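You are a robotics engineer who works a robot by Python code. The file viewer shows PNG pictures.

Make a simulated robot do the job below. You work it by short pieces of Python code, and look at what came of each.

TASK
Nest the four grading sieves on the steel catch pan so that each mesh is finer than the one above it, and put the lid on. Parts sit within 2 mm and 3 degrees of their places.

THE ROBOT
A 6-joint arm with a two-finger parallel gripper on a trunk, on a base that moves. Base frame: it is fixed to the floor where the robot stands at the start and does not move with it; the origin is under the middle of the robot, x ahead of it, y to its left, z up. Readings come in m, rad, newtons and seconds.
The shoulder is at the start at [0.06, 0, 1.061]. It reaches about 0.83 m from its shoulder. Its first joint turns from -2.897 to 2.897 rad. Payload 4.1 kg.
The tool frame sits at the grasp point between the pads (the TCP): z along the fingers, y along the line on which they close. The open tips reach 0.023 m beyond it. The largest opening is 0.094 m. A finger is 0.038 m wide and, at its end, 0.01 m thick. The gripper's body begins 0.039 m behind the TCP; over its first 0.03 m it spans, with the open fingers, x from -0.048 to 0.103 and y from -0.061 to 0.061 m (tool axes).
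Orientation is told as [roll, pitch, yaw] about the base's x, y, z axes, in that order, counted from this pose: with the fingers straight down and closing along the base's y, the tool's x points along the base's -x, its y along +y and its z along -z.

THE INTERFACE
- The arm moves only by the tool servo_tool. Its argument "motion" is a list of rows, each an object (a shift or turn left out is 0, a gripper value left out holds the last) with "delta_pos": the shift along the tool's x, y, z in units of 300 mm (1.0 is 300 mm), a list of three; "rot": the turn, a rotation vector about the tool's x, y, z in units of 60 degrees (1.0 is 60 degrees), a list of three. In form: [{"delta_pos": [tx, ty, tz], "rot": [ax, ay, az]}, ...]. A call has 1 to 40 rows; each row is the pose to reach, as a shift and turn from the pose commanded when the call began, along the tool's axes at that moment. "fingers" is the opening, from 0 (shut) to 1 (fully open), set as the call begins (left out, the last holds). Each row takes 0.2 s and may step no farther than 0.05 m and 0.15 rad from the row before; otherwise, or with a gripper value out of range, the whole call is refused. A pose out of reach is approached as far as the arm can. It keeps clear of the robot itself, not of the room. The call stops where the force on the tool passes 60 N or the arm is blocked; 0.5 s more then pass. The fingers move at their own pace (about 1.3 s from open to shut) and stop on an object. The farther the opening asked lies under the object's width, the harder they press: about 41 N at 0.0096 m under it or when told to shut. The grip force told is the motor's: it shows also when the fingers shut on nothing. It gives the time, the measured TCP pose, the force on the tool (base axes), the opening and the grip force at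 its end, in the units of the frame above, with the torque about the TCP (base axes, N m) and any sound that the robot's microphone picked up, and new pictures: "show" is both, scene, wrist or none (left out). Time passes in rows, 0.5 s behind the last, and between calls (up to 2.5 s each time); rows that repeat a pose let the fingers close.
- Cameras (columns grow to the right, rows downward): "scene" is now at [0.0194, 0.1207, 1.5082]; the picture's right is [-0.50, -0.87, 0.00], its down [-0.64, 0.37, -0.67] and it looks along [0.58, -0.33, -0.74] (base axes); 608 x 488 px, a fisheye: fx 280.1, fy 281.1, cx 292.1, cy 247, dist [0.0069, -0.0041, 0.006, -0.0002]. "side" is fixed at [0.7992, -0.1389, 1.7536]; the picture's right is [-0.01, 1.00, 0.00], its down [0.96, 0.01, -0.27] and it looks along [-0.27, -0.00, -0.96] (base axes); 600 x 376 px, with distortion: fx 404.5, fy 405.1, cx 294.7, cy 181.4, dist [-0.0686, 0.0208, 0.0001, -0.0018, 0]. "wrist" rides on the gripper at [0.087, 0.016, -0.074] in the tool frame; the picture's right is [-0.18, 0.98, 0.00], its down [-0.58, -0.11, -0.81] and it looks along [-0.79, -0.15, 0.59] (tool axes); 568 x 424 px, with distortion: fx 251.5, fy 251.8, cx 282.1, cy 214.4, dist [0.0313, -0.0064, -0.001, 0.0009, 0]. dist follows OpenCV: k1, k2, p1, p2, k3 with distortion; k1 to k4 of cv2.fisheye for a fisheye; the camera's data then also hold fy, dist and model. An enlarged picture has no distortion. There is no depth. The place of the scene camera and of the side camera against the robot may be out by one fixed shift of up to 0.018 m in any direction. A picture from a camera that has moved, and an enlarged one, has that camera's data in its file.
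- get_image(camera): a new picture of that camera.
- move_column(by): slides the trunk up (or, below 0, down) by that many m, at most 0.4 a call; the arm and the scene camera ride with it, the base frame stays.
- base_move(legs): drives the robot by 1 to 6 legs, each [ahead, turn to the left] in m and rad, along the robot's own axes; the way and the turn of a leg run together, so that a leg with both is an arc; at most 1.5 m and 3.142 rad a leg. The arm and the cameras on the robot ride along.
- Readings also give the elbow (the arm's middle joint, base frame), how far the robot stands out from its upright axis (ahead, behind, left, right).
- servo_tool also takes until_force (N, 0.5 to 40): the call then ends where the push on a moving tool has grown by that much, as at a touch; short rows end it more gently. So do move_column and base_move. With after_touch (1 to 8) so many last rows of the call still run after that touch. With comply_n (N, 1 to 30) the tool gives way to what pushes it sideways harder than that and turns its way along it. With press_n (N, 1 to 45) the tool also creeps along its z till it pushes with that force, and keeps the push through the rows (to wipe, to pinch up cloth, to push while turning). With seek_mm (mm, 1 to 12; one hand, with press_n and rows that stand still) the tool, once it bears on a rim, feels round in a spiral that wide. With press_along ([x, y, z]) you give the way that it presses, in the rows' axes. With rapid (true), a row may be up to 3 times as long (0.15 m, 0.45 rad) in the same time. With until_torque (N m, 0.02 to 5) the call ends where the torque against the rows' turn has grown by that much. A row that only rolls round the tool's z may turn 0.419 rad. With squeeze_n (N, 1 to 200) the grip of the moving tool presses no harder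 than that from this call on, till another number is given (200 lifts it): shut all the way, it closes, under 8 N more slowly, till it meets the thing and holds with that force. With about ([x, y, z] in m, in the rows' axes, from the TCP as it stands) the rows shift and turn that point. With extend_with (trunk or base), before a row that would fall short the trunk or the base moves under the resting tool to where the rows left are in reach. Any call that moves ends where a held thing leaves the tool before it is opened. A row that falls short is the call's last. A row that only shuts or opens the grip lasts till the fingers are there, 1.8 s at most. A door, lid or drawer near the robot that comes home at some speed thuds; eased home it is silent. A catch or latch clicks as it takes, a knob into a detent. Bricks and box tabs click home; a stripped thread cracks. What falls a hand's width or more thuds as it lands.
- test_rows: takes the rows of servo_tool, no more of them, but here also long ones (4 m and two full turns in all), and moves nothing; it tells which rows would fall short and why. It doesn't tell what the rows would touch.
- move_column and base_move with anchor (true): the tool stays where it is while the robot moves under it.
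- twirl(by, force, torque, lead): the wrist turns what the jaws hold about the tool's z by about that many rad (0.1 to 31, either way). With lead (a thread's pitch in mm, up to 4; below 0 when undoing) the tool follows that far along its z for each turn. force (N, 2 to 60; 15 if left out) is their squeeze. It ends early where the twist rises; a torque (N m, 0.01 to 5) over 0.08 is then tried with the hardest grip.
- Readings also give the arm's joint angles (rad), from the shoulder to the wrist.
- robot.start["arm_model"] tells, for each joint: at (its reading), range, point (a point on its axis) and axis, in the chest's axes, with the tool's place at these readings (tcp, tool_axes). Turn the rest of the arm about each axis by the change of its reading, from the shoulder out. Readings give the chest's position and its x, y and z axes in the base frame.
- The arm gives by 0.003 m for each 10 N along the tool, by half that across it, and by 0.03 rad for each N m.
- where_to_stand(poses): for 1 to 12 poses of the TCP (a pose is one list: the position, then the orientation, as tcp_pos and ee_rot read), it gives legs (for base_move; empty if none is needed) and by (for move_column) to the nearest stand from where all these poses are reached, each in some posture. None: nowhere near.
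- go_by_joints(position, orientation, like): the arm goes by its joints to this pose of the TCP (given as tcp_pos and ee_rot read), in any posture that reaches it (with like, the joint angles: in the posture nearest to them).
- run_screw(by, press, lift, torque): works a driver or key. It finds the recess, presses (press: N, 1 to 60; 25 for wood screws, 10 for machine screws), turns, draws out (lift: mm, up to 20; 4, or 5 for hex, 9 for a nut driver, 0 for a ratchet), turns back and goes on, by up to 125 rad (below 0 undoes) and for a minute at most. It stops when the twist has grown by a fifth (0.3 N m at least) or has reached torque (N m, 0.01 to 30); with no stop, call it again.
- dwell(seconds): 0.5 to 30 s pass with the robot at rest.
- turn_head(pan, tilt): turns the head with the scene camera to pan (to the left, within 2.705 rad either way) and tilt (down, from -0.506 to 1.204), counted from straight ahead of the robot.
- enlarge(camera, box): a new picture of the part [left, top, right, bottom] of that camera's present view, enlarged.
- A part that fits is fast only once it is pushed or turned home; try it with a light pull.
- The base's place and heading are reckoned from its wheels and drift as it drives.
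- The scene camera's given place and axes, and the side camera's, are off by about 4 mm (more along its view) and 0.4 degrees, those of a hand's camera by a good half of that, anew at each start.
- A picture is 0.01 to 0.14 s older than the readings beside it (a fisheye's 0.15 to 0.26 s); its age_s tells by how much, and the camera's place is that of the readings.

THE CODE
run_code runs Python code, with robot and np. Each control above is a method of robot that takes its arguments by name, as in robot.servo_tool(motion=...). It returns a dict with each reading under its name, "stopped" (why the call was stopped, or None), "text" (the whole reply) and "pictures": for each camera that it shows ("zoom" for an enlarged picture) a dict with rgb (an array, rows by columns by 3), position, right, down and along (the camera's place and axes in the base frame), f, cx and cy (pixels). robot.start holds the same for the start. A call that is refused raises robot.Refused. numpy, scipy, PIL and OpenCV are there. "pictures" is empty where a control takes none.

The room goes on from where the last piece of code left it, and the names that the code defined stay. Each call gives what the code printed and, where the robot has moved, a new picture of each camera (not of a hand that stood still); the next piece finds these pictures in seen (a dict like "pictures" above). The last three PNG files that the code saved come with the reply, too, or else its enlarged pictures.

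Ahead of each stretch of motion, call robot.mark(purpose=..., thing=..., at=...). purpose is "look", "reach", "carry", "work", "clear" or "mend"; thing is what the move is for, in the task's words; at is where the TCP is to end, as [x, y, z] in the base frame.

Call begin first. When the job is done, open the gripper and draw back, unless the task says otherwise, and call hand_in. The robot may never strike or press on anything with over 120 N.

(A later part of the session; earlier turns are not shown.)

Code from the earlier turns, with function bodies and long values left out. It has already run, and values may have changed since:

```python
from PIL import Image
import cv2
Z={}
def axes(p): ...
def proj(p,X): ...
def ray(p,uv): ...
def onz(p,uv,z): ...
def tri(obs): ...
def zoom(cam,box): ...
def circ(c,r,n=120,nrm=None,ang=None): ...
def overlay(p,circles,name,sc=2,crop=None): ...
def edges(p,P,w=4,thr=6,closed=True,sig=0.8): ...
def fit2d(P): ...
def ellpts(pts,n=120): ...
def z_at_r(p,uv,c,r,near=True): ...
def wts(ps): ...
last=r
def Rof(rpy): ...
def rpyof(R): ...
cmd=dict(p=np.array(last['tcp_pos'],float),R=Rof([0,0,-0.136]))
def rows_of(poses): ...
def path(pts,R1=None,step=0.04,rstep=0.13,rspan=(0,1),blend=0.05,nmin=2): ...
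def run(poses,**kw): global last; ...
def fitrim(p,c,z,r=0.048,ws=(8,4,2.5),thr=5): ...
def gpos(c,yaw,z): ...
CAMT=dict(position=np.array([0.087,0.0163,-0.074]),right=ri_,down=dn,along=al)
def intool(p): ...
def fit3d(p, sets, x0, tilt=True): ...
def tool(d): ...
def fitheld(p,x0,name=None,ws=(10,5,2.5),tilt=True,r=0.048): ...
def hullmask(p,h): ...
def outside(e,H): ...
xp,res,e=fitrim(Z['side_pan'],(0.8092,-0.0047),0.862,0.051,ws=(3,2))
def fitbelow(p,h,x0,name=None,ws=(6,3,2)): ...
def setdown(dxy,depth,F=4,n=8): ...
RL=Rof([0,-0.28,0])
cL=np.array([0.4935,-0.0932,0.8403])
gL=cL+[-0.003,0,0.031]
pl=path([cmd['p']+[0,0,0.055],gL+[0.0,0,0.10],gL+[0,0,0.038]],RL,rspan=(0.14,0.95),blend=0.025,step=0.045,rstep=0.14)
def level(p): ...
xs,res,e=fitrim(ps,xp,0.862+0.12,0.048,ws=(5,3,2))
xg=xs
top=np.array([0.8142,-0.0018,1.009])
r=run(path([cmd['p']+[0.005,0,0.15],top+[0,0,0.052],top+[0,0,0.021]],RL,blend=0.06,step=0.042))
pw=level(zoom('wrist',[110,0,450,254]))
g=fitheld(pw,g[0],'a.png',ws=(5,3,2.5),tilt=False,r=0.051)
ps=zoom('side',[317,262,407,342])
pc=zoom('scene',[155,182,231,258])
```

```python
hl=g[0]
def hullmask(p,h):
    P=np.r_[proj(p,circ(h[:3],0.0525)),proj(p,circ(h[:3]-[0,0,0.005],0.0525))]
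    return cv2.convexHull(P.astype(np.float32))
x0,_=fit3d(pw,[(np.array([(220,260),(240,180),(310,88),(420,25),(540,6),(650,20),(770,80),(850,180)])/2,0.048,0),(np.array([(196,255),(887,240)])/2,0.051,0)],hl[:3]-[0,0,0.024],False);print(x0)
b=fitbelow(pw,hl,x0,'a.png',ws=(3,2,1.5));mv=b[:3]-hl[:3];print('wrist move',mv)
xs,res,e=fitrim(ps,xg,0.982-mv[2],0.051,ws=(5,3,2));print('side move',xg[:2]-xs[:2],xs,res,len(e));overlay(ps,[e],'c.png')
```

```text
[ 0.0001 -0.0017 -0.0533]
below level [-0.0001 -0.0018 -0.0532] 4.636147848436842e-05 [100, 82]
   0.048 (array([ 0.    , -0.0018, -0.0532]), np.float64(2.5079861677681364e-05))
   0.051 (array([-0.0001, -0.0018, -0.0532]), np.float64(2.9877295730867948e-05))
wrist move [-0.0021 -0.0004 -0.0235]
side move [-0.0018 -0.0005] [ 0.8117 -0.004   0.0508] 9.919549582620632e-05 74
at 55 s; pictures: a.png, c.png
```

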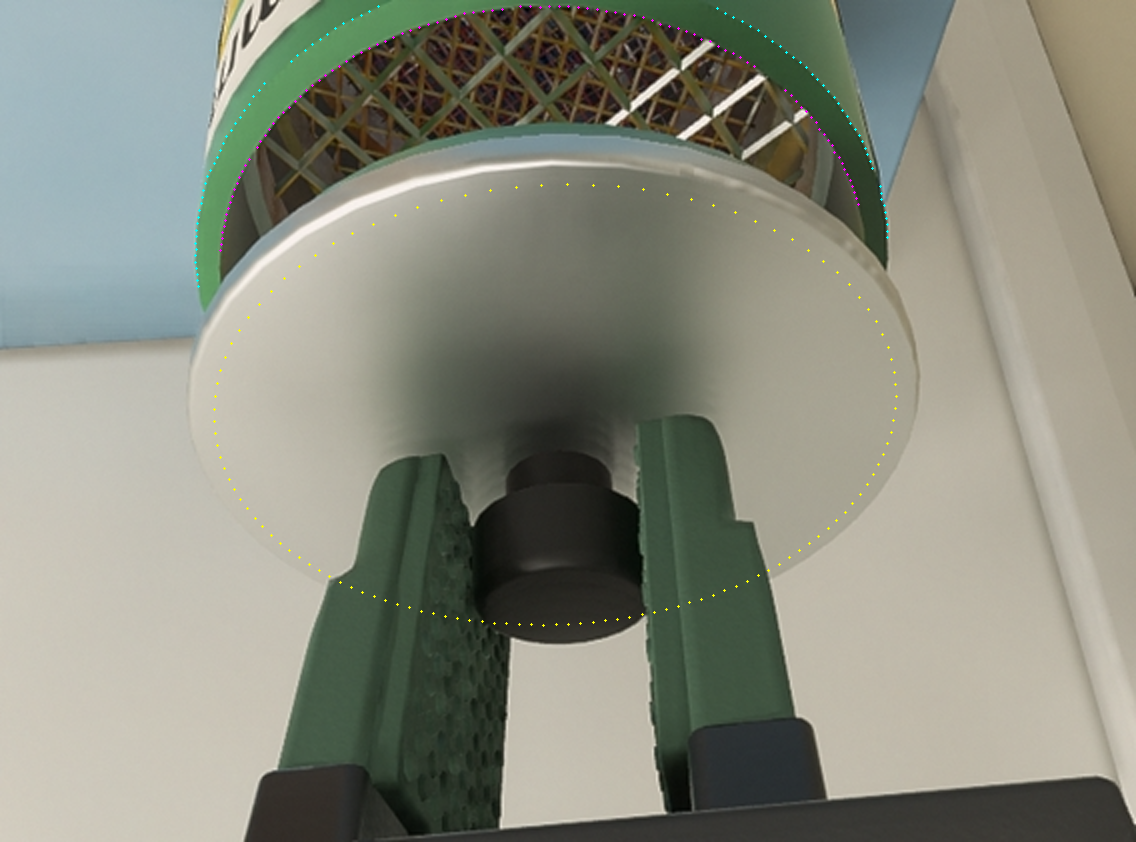

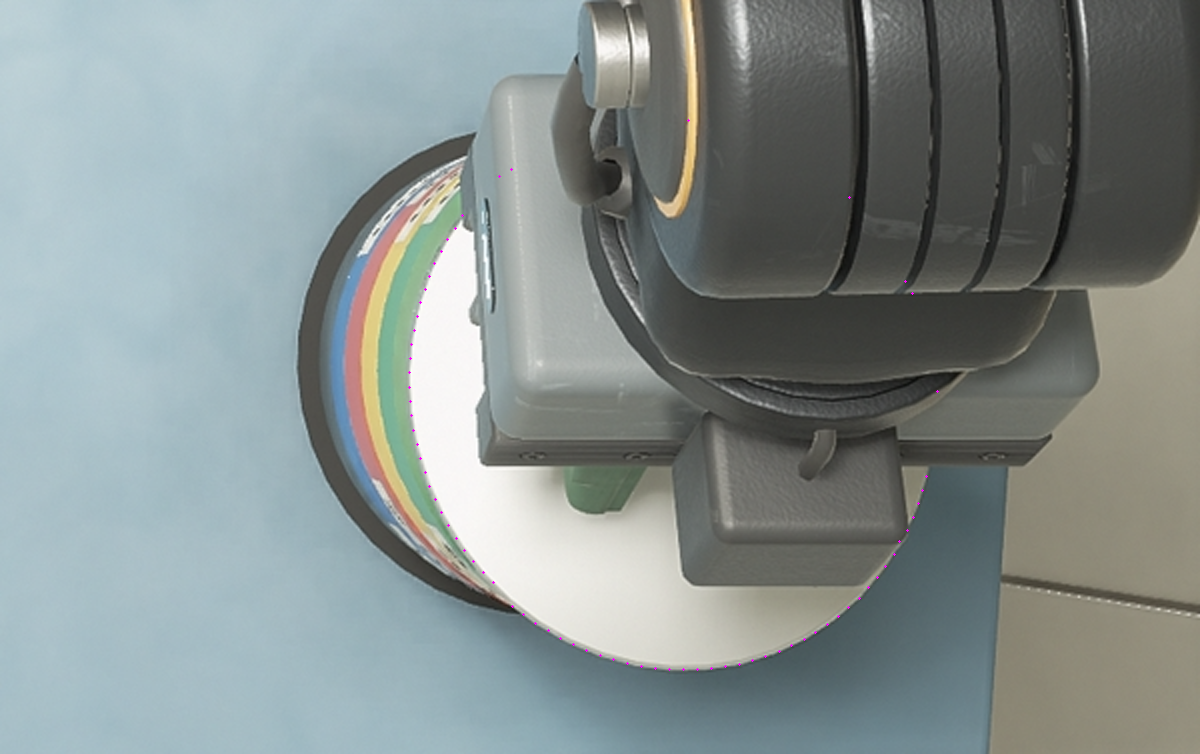

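```python
r=setdown((-0.002,-0.0004),0.0208+0.004,F=7,n=9)
pw=level(zoom('wrist',[110,0,450,254]));g=fitheld(pw,g[0],'a.png',ws=(5,3,2.5),tilt=False,r=0.051);print(g)
ps=zoom('side',[317,262,407,342]);xs,res,e=fitrim(ps,xg,0.985,0.051,ws=(5,3,2));print('side',xs[:2]-xg[:2],xs,res,len(e))
pc=zoom('scene',[155,182,231,258]);Image.fromarray(pc['rgb']).save('b.png')
print(r['text'])
```

```text
9 rows; stop: None | cmd [ 0.8122 -0.0022  1.0052] [-0.   -0.28  0.  ] | tcp [0.8133, -0.0017, 1.0083] [0.001, -0.28, 0.003] F [0.7, -0.6, 4.9] M [0.03, 0.04, 0.0] grip 0.0243 30.9 q [-0.161, 0.855, 0.0, 1.004, -0.007, 1.004, 0.026] trunk [-0.491, 0.099]
sank 0.021600000000000064
(array([ 0.0021, -0.0015, -0.0296,  0.    ,  0.    ]), np.float64(8.737681623161714e-05), 93)
side [-0.0001 -0.0007] [ 0.8098 -0.0053  0.0507] 9.340550759606714e-05 69
t: 57.2
tcp_pos: [0.8133, -0.0017, 1.0083]
ee_rot: [0.001, -0.28, 0.003]
contact_force: [0.7, -0.6, 4.9]
moment: [0.03, 0.04, 0.0]
grip_width: 0.0243
grip_force: 30.9
joint angles: [-0.161, 0.855, 0.0, 1.004, -0.007, 1.004, 0.026]
elbow: [0.4307, -0.0116, 1.2389]
joints allow a turn about the tool's z of: [2.967, -2.967]
trunk travel left (down, up): [-0.491, 0.099]
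robot x, y, heading: [0.112, -0.0084, -0.142]
stands out: [0.728, 0.264, 0.268, 0.268]
chest position: [0.1104, -0.008, 1.0621]
chest axes: [[0.9907, -0.1359, 0.0003], [0.1359, 0.9907, 0.0], [-0.0002, 0.0001, 1.0]]
head pan, tilt: [-0.522, 0.838]
at 57 s; pictures: scene, wrist, side, a.png, b.png
```

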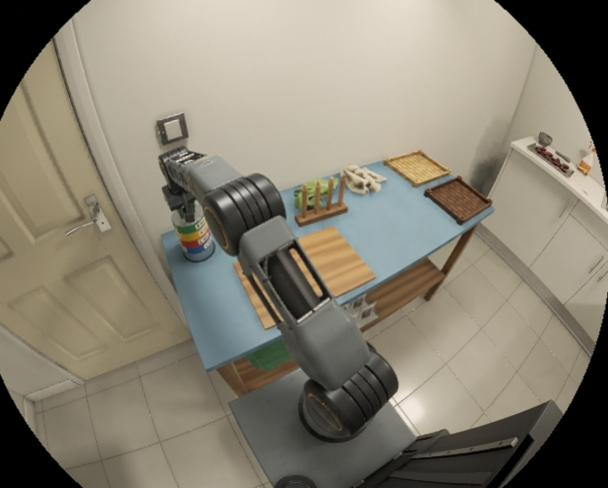

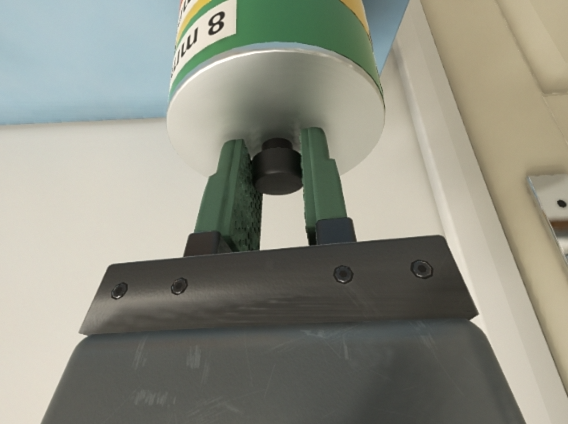

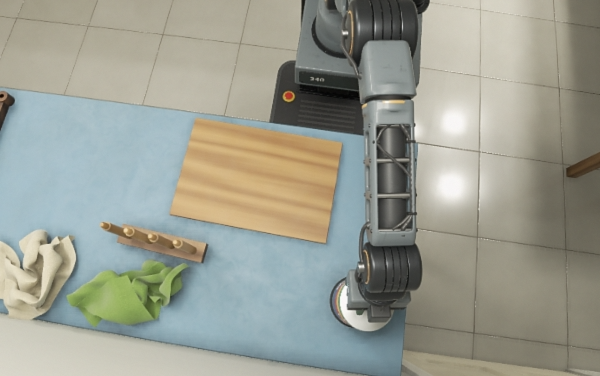

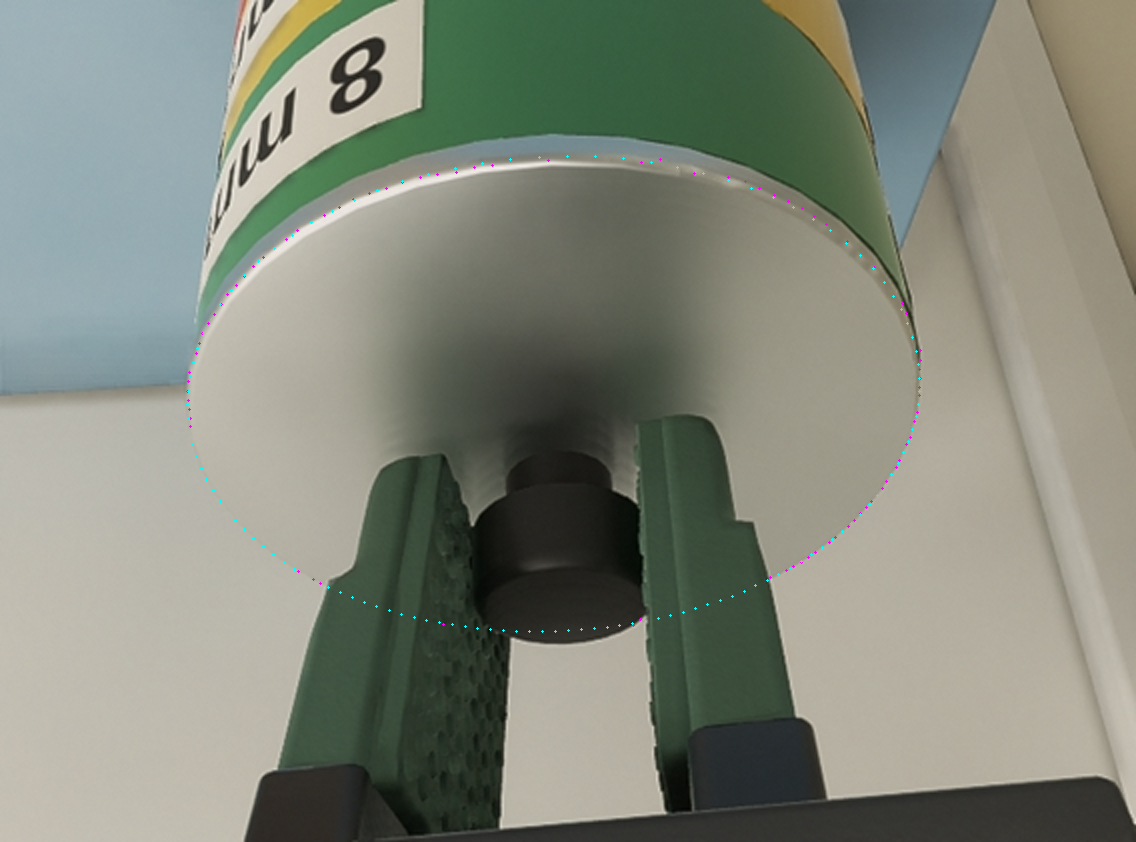

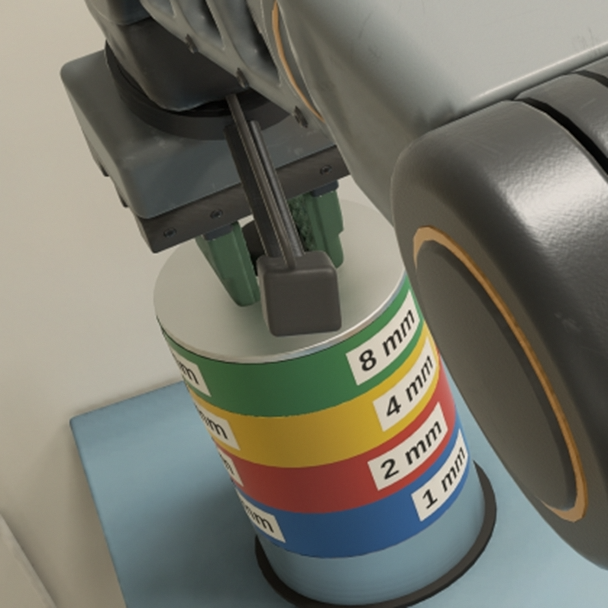

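```python
endp=np.array([0.64,-0.07,1.09])
robot.mark(purpose='clear',thing='lid',at=endp.tolist())
r=run([(cmd['p']+[0.0003,0,0.003],cmd['R'])],fingers=0.7)
assert r['grip_width']>0.03, 'not open yet'
r=run(path([cmd['p']+[-0.012,0,0.05],endp],blend=0.025))
ps=zoom('side',[317,262,407,342]);xs,res,e=fitrim(ps,xg,0.985,0.051,ws=(5,3,2));print('lid vs green',xs[:2]-xg[:2],'vs pan',xs[:2]-xp[:2],xs,res,len(e));overlay(ps,[e],'c.png')
pc=zoom('scene',[152,188,234,270]);Image.fromarray(pc['rgb']).resize((1000,1000),Image.BICUBIC).save('b.png')
uv=proj(robot.get_image(camera='wrist')['pictures']['wrist'],[0.816,-0.002,0.91])[0]
pw=zoom('wrist',[uv[0]-95,max(0,uv[1]-70),uv[0]+95,uv[1]+80]);Image.fromarray(pw['rgb']).resize((1136,842),Image.BICUBIC).save('a.png')
```

```text
1 rows; stop: None | cmd [ 0.8125 -0.0022  1.0082] [-0.   -0.28  0.  ] | tcp [0.8136, -0.0013, 1.0078] [0.001, -0.28, 0.003] F [-0.2, 0.0, 0.2] M [0.01, 0.0, 0.0] grip 0.0661 0.1 q [-0.161, 0.855, 0.0, 1.004, -0.007, 1.004, 0.026] trunk [-0.491, 0.099]
8 rows; stop: None | cmd [ 0.64 -0.07  1.09] [-0.   -0.28  0.  ] | tcp [0.6379, -0.0689, 1.0904] [0.002, -0.282, 0.003] F [-0.3, -1.0, 0.2] M [0.01, 0.0, -0.01] grip 0.0661 0.0 q [-0.01, 0.201, 0.0, 1.775, 0.047, 0.887, -0.15] trunk [-0.491, 0.099]
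lid vs green [ 0.0001 -0.0011] vs pan [ 0.0008 -0.001 ] [ 0.81   -0.0057  0.0503] 0.00010428996360789533 117
at 60 s; pictures: scene, wrist, side, c.png, b.png, a.png
```

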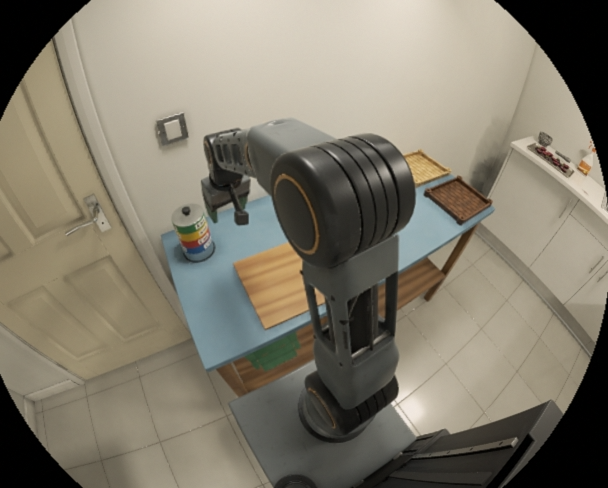

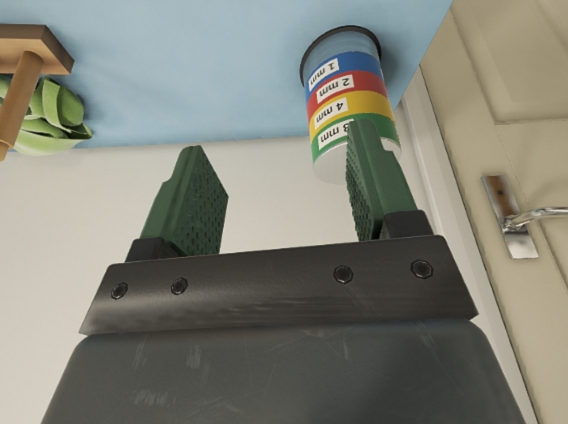

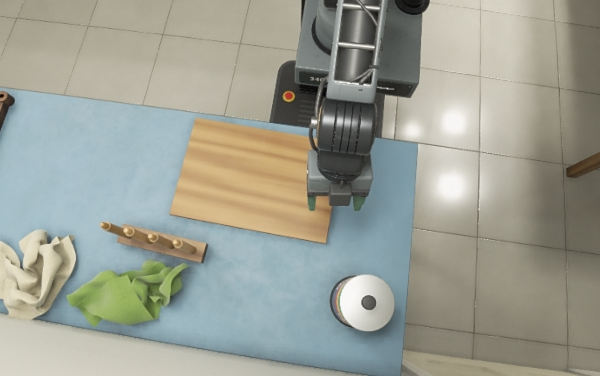

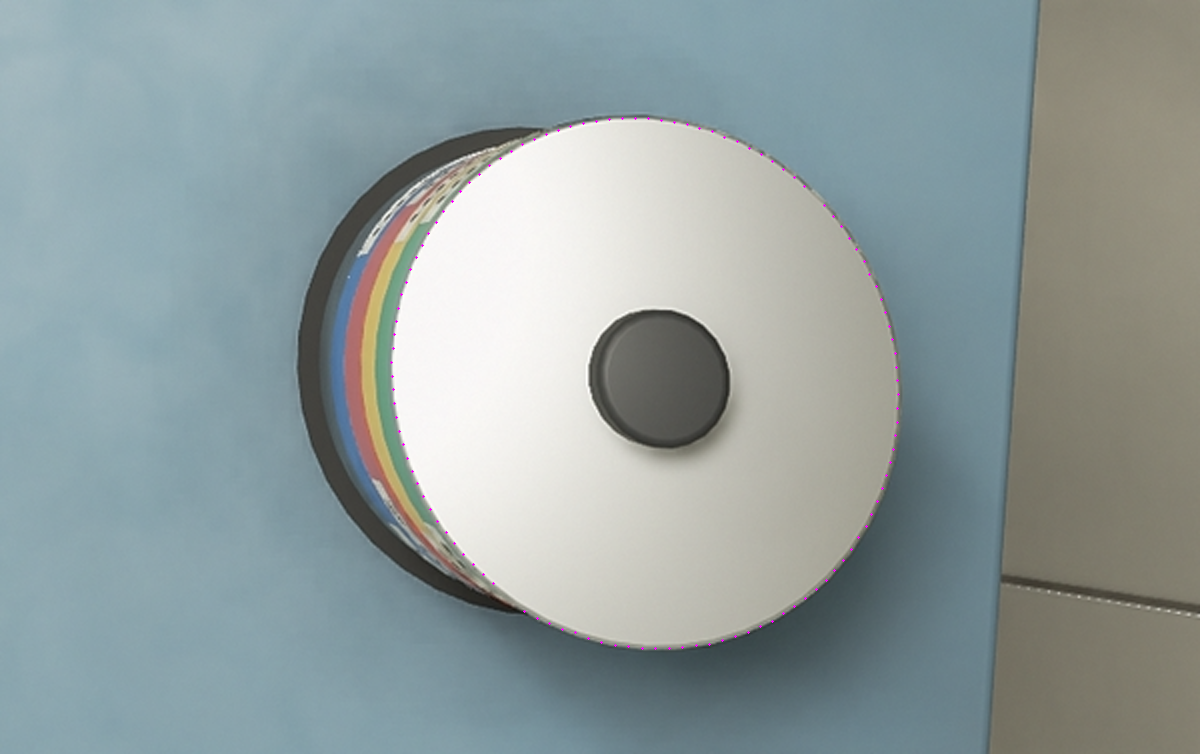

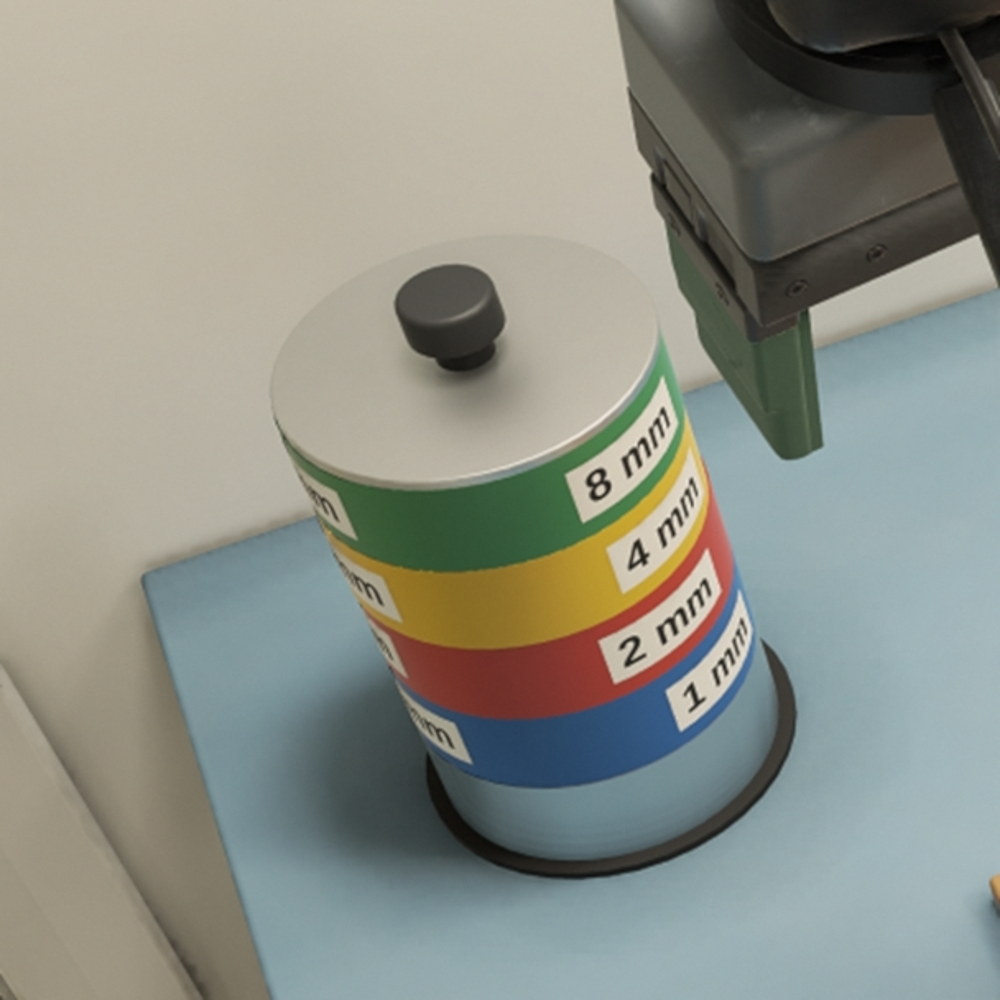

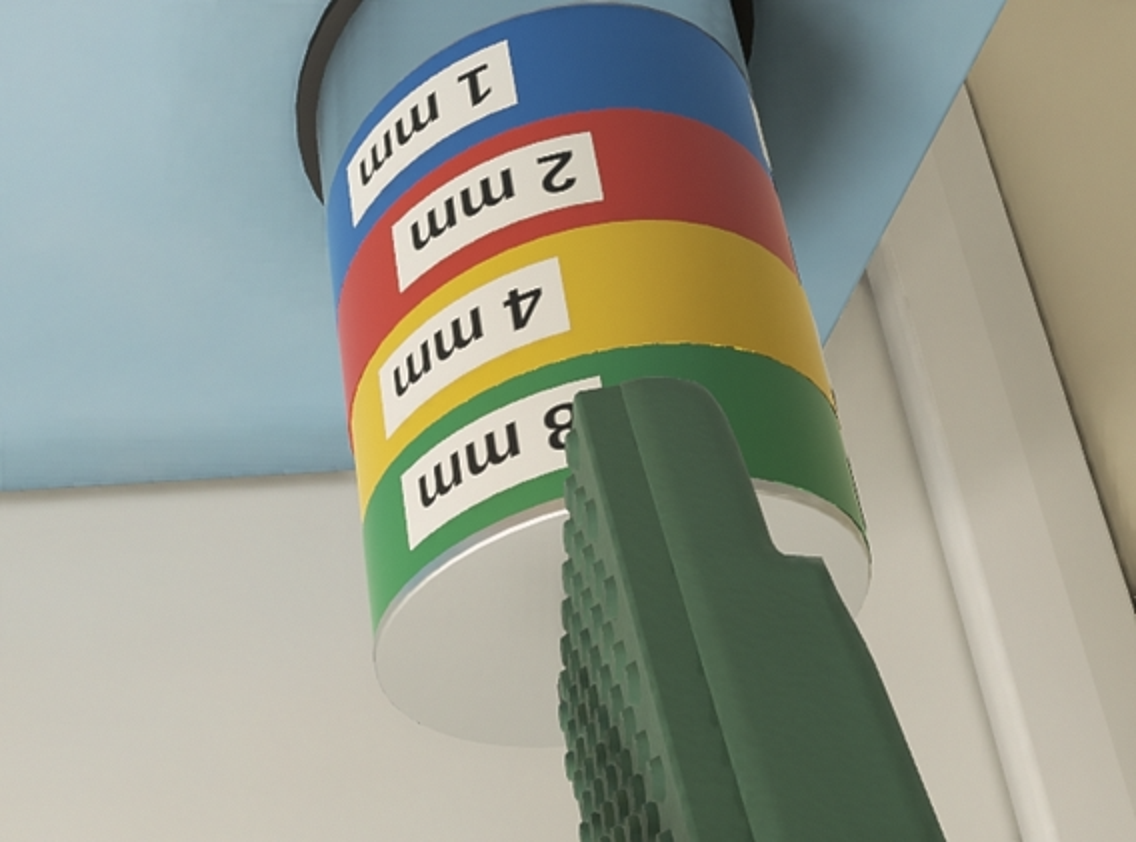

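Request:
hand_in()

```text
Handed in.
```

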